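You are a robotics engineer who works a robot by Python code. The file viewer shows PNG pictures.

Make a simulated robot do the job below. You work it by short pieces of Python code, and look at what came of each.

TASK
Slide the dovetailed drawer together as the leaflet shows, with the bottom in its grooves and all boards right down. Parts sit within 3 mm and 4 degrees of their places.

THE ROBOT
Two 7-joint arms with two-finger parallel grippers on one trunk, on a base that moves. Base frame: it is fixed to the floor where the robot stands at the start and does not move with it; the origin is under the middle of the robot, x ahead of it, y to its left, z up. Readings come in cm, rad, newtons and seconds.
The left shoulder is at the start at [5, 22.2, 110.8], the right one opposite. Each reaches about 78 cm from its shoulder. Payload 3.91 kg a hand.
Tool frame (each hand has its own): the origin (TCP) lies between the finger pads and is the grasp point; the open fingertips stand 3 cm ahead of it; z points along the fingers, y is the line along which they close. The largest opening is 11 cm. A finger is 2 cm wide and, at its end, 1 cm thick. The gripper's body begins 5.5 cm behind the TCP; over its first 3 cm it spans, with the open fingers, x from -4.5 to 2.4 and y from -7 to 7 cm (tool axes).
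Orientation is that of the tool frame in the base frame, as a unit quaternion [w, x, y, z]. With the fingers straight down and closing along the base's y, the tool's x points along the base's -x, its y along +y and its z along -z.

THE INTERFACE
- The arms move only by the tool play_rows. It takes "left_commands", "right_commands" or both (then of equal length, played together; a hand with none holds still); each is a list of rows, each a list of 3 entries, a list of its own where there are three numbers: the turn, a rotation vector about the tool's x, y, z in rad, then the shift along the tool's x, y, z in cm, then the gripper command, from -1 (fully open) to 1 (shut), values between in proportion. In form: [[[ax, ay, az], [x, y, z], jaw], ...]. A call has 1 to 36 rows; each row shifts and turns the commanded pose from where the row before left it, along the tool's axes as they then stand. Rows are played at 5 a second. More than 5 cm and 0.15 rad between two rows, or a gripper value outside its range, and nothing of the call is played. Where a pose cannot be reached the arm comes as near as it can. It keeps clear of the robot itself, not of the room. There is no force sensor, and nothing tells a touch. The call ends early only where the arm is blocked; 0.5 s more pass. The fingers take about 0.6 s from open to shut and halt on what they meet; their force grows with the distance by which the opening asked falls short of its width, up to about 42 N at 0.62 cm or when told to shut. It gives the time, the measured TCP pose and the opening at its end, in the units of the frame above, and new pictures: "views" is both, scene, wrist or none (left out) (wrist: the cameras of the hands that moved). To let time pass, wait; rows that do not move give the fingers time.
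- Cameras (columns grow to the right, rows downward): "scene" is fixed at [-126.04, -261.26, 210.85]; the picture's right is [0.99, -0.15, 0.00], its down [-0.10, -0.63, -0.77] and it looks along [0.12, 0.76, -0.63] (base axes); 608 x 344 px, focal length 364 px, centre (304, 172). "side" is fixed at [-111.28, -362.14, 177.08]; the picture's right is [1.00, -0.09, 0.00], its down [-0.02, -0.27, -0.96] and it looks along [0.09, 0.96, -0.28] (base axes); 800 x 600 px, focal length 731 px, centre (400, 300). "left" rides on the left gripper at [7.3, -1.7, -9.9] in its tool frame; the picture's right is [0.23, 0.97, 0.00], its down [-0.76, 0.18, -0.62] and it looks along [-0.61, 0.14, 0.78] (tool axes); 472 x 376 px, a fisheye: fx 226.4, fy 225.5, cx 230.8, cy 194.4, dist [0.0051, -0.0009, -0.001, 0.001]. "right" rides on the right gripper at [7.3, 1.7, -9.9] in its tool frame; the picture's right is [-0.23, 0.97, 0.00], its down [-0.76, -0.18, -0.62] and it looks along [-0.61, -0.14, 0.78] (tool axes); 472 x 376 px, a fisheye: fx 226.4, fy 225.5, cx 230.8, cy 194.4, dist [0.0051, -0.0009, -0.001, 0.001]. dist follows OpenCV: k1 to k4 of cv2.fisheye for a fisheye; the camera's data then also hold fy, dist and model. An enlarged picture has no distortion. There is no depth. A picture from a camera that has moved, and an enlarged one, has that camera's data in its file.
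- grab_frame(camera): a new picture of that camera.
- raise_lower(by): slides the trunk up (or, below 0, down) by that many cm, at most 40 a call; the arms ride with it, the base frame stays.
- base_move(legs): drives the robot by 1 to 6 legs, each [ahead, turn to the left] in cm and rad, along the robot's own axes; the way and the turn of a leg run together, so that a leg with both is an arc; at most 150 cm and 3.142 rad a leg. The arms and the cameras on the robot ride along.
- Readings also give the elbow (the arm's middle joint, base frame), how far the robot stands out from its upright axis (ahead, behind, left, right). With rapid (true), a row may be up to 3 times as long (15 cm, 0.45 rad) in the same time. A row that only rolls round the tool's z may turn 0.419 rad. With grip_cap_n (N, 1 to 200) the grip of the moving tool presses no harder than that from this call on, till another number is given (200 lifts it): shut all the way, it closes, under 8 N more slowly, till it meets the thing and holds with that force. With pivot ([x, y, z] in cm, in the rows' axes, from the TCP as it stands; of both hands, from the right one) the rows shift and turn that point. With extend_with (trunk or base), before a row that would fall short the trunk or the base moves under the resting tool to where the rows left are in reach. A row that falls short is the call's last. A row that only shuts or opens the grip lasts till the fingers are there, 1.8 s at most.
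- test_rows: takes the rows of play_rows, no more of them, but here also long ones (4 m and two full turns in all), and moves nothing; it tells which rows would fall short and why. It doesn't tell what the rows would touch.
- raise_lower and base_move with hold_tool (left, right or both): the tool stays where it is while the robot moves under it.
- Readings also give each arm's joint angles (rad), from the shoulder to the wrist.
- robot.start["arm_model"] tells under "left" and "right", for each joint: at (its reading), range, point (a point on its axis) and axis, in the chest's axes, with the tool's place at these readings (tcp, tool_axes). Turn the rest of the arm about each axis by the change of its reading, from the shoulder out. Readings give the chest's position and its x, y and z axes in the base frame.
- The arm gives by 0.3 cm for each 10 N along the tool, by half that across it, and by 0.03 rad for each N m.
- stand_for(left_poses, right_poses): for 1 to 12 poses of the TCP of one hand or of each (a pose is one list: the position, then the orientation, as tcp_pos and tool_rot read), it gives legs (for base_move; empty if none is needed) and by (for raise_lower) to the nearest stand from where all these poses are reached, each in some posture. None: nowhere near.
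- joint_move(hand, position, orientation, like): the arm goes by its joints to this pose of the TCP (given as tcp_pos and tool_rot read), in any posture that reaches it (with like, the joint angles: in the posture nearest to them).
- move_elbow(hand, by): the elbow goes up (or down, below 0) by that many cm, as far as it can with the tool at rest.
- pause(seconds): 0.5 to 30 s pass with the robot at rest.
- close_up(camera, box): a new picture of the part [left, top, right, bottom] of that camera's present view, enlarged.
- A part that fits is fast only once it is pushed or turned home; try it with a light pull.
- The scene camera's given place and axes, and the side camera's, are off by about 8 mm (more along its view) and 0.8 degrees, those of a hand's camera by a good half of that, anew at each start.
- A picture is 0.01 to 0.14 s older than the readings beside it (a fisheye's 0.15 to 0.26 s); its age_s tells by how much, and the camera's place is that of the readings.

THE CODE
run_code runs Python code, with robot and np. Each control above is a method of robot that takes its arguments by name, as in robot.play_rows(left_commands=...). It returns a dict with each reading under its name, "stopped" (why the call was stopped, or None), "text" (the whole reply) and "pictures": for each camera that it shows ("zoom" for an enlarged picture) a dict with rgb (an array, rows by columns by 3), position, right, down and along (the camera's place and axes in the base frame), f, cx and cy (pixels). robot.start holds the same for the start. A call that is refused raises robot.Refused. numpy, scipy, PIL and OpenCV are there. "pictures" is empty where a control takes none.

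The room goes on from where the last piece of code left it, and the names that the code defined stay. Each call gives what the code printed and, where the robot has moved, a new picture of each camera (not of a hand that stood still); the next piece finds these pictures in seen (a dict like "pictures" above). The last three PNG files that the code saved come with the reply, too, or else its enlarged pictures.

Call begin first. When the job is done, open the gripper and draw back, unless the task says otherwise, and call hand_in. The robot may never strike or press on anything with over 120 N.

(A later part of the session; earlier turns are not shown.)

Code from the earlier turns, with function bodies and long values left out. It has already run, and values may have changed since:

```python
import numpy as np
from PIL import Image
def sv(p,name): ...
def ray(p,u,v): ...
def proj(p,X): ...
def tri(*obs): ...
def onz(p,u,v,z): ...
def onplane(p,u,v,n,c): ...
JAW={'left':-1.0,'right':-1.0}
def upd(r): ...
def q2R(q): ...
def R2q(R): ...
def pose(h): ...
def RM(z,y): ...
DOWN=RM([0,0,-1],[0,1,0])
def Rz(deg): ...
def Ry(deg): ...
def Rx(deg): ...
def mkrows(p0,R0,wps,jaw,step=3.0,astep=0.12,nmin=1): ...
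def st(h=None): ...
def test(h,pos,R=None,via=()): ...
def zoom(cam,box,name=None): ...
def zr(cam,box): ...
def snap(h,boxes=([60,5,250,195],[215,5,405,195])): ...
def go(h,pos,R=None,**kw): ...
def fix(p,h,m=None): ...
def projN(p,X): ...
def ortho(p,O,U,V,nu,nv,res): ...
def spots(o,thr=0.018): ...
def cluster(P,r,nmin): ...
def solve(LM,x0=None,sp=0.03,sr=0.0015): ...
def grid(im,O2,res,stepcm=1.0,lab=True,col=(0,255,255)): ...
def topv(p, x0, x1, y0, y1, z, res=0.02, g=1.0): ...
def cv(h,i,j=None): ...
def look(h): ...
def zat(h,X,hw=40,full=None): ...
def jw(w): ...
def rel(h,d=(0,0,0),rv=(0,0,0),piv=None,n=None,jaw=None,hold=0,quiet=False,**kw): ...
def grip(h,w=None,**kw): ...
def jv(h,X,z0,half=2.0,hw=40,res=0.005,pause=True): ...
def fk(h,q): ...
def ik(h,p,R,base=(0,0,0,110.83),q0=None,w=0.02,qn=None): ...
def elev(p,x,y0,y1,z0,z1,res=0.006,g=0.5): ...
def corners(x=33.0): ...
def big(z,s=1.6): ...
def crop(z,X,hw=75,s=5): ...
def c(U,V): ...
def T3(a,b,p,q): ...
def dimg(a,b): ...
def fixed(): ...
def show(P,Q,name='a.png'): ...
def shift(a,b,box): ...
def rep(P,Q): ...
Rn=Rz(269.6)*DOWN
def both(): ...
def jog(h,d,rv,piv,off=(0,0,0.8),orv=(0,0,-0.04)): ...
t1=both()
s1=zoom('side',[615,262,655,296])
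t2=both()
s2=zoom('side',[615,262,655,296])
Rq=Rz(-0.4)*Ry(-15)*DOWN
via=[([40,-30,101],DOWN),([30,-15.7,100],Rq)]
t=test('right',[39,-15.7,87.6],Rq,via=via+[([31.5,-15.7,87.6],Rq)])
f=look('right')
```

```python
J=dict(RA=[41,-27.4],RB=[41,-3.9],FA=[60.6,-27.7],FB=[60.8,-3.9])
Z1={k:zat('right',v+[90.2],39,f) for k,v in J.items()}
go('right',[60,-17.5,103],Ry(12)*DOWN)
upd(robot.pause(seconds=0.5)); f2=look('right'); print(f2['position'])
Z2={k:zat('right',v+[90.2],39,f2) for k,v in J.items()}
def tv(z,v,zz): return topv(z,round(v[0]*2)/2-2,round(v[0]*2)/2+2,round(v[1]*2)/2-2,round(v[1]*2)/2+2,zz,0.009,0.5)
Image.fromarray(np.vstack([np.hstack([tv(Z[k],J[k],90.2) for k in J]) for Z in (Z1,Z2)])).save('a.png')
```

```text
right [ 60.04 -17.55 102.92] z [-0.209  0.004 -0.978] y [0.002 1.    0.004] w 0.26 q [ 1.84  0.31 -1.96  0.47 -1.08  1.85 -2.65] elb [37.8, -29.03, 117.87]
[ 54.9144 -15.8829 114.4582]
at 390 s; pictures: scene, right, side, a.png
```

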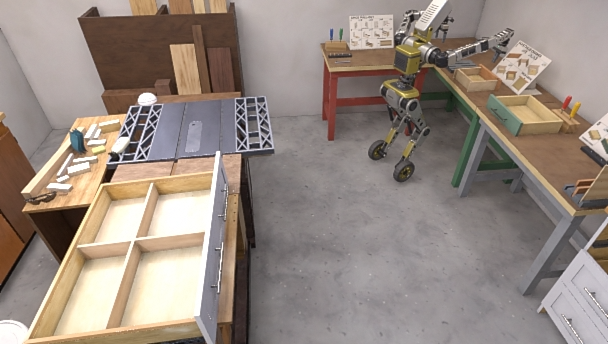

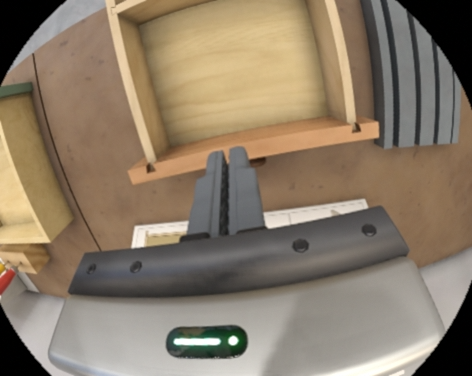

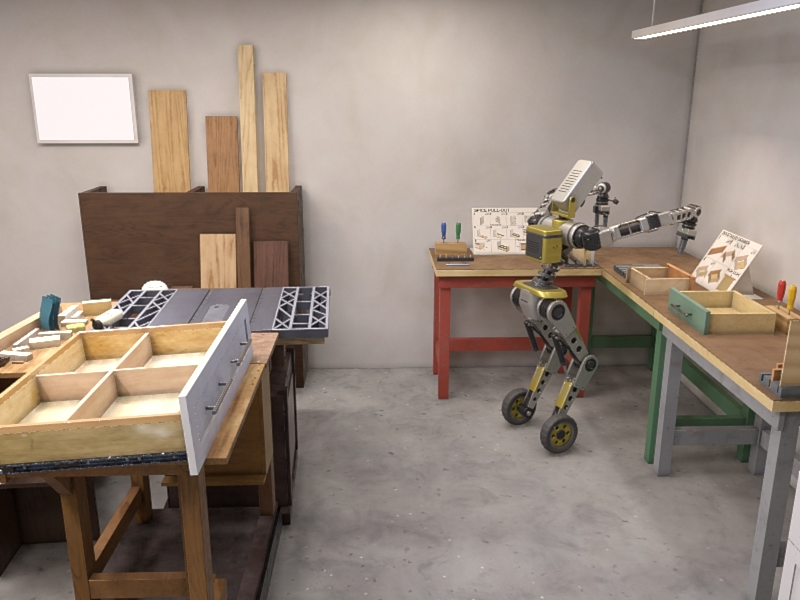

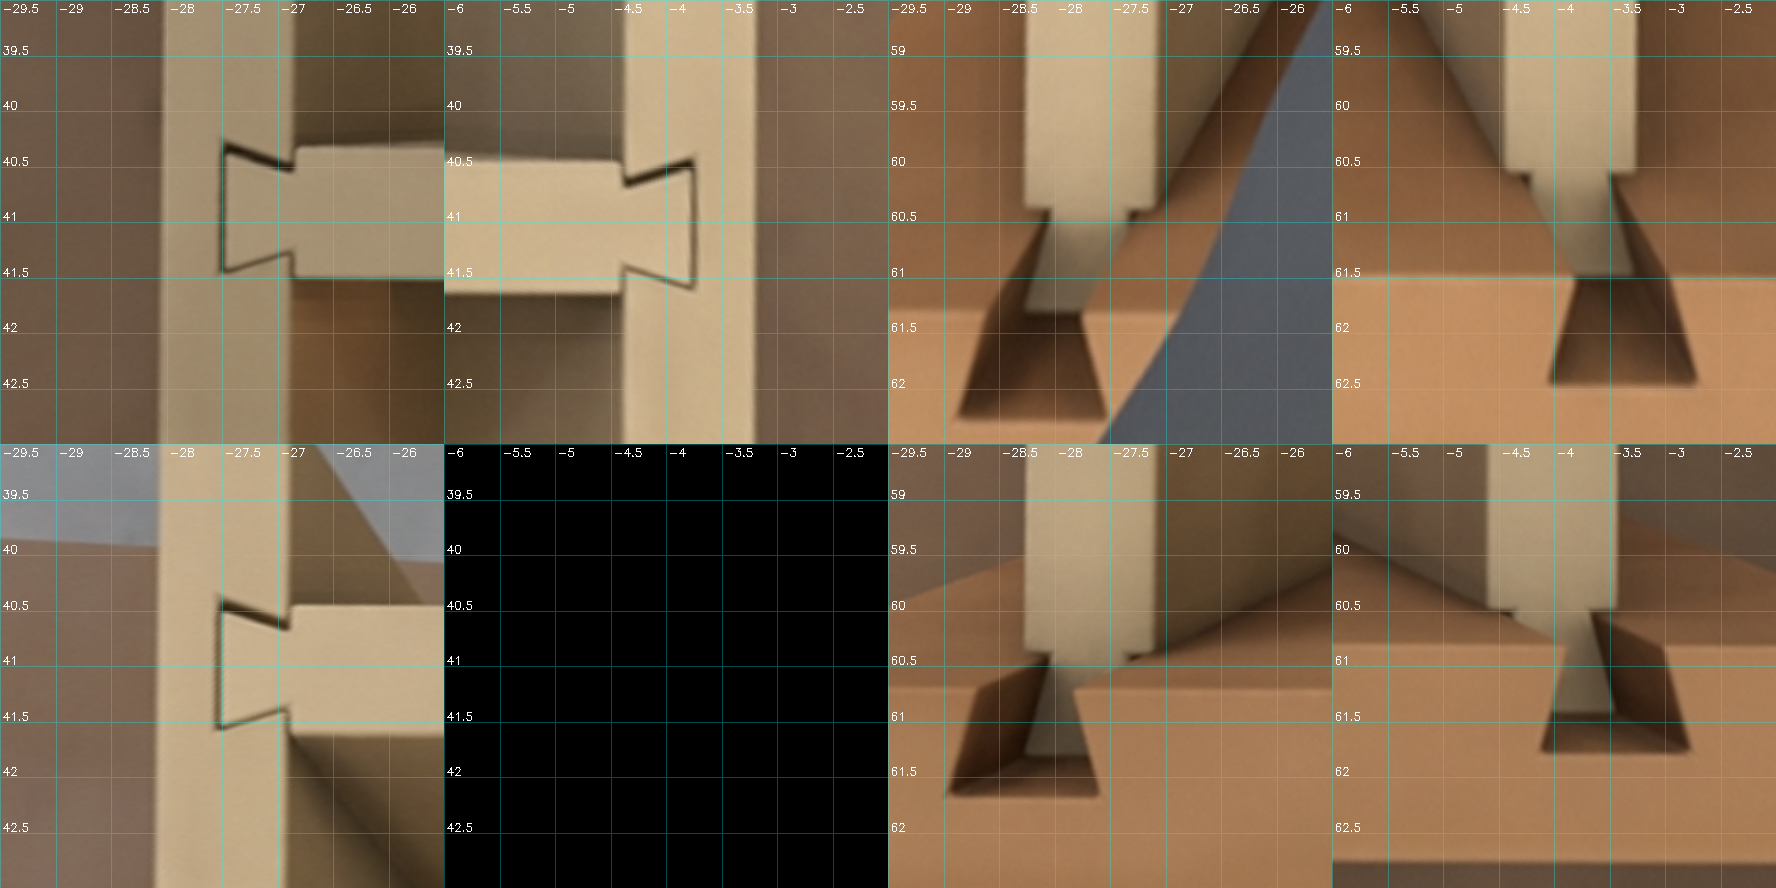

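```python
go('right',[36,-28,112],Rz(10)*DOWN,via=[([52,-19,109],DOWN)],jaw=-1)
upd(robot.pause(seconds=2)); st()
sv(zoom('side',[600,225,800,375]),'a.png')
sv(zoom('scene',[425,45,515,110]),'b.png')
f0=fix(robot.start['pictures']['left'],'left'); f1=look('left')
Image.fromarray(np.hstack([topv(f0,10,45,25,75,93,0.08,5),topv(f1,10,45,25,75,93,0.08,5)])).save('c.png')
```

```text
right [ 36.2  -27.77 112.  ] z [-0.001 -0.006 -1.   ] y [-0.171  0.985 -0.006] w 10.99 q [ 2.48  1.13 -1.89  2.03 -1.    1.87 -2.05] elb [26.43, -53.11, 121.56]
left [ 29.9   16.08 109.96] z [-0.002 -0.006 -1.   ] y [ 0.004 -1.     0.006] w 11.0 q [ 2.    0.68 -1.52  1.73 -1.18  1.82  0.76] elb [8.74, 33.75, 121.01]
right [ 36.21 -27.78 112.  ] z [-0.003 -0.006 -1.   ] y [-0.171  0.985 -0.006] w 10.99 q [ 2.48  1.13 -1.89  2.03 -1.    1.87 -2.05] elb [26.43, -53.11, 121.56]
at 395 s; pictures: scene, right, side, a.png, b.png, c.png
```

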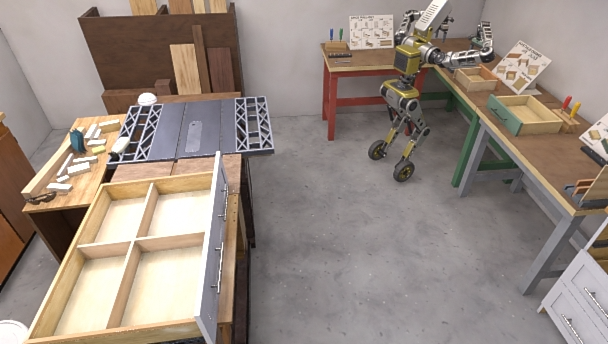

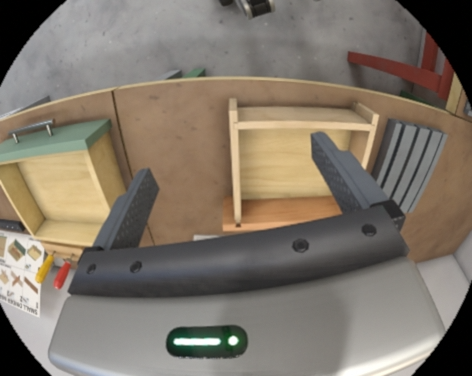

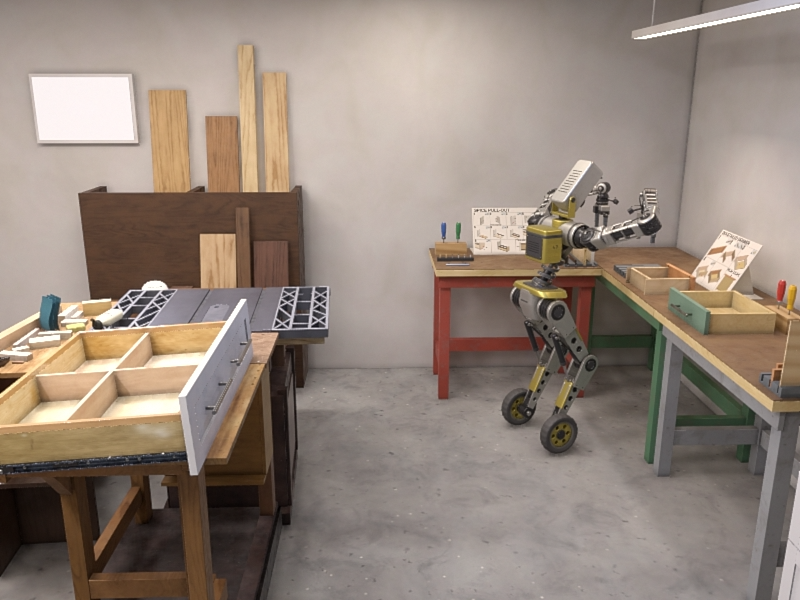

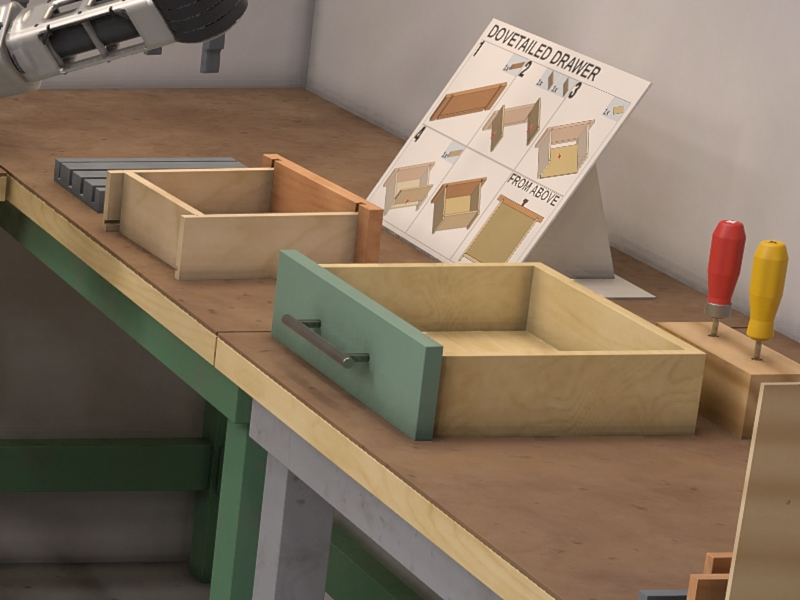

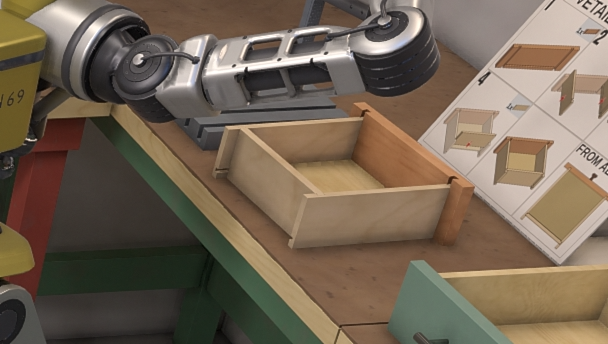

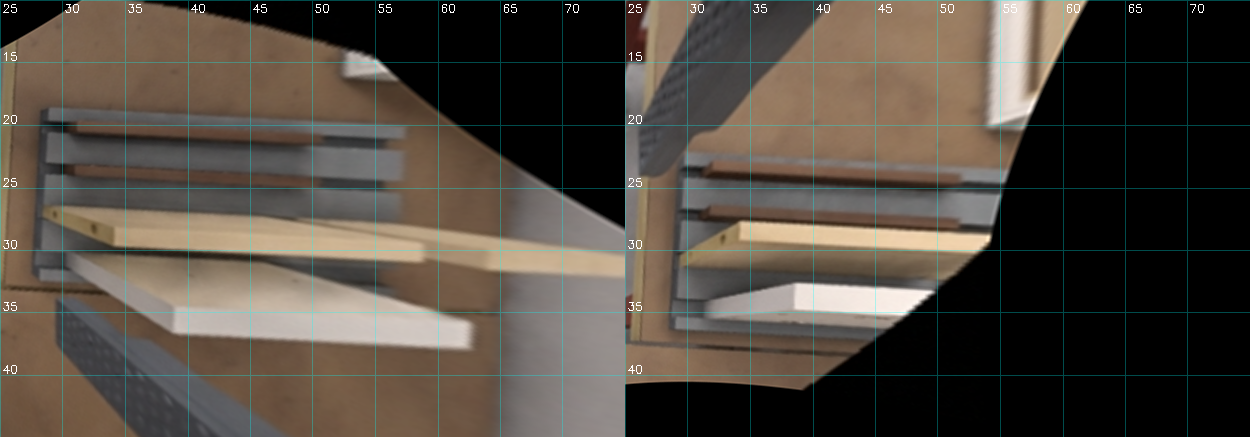

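Request:
hand_in()

```text
Handed in.
```

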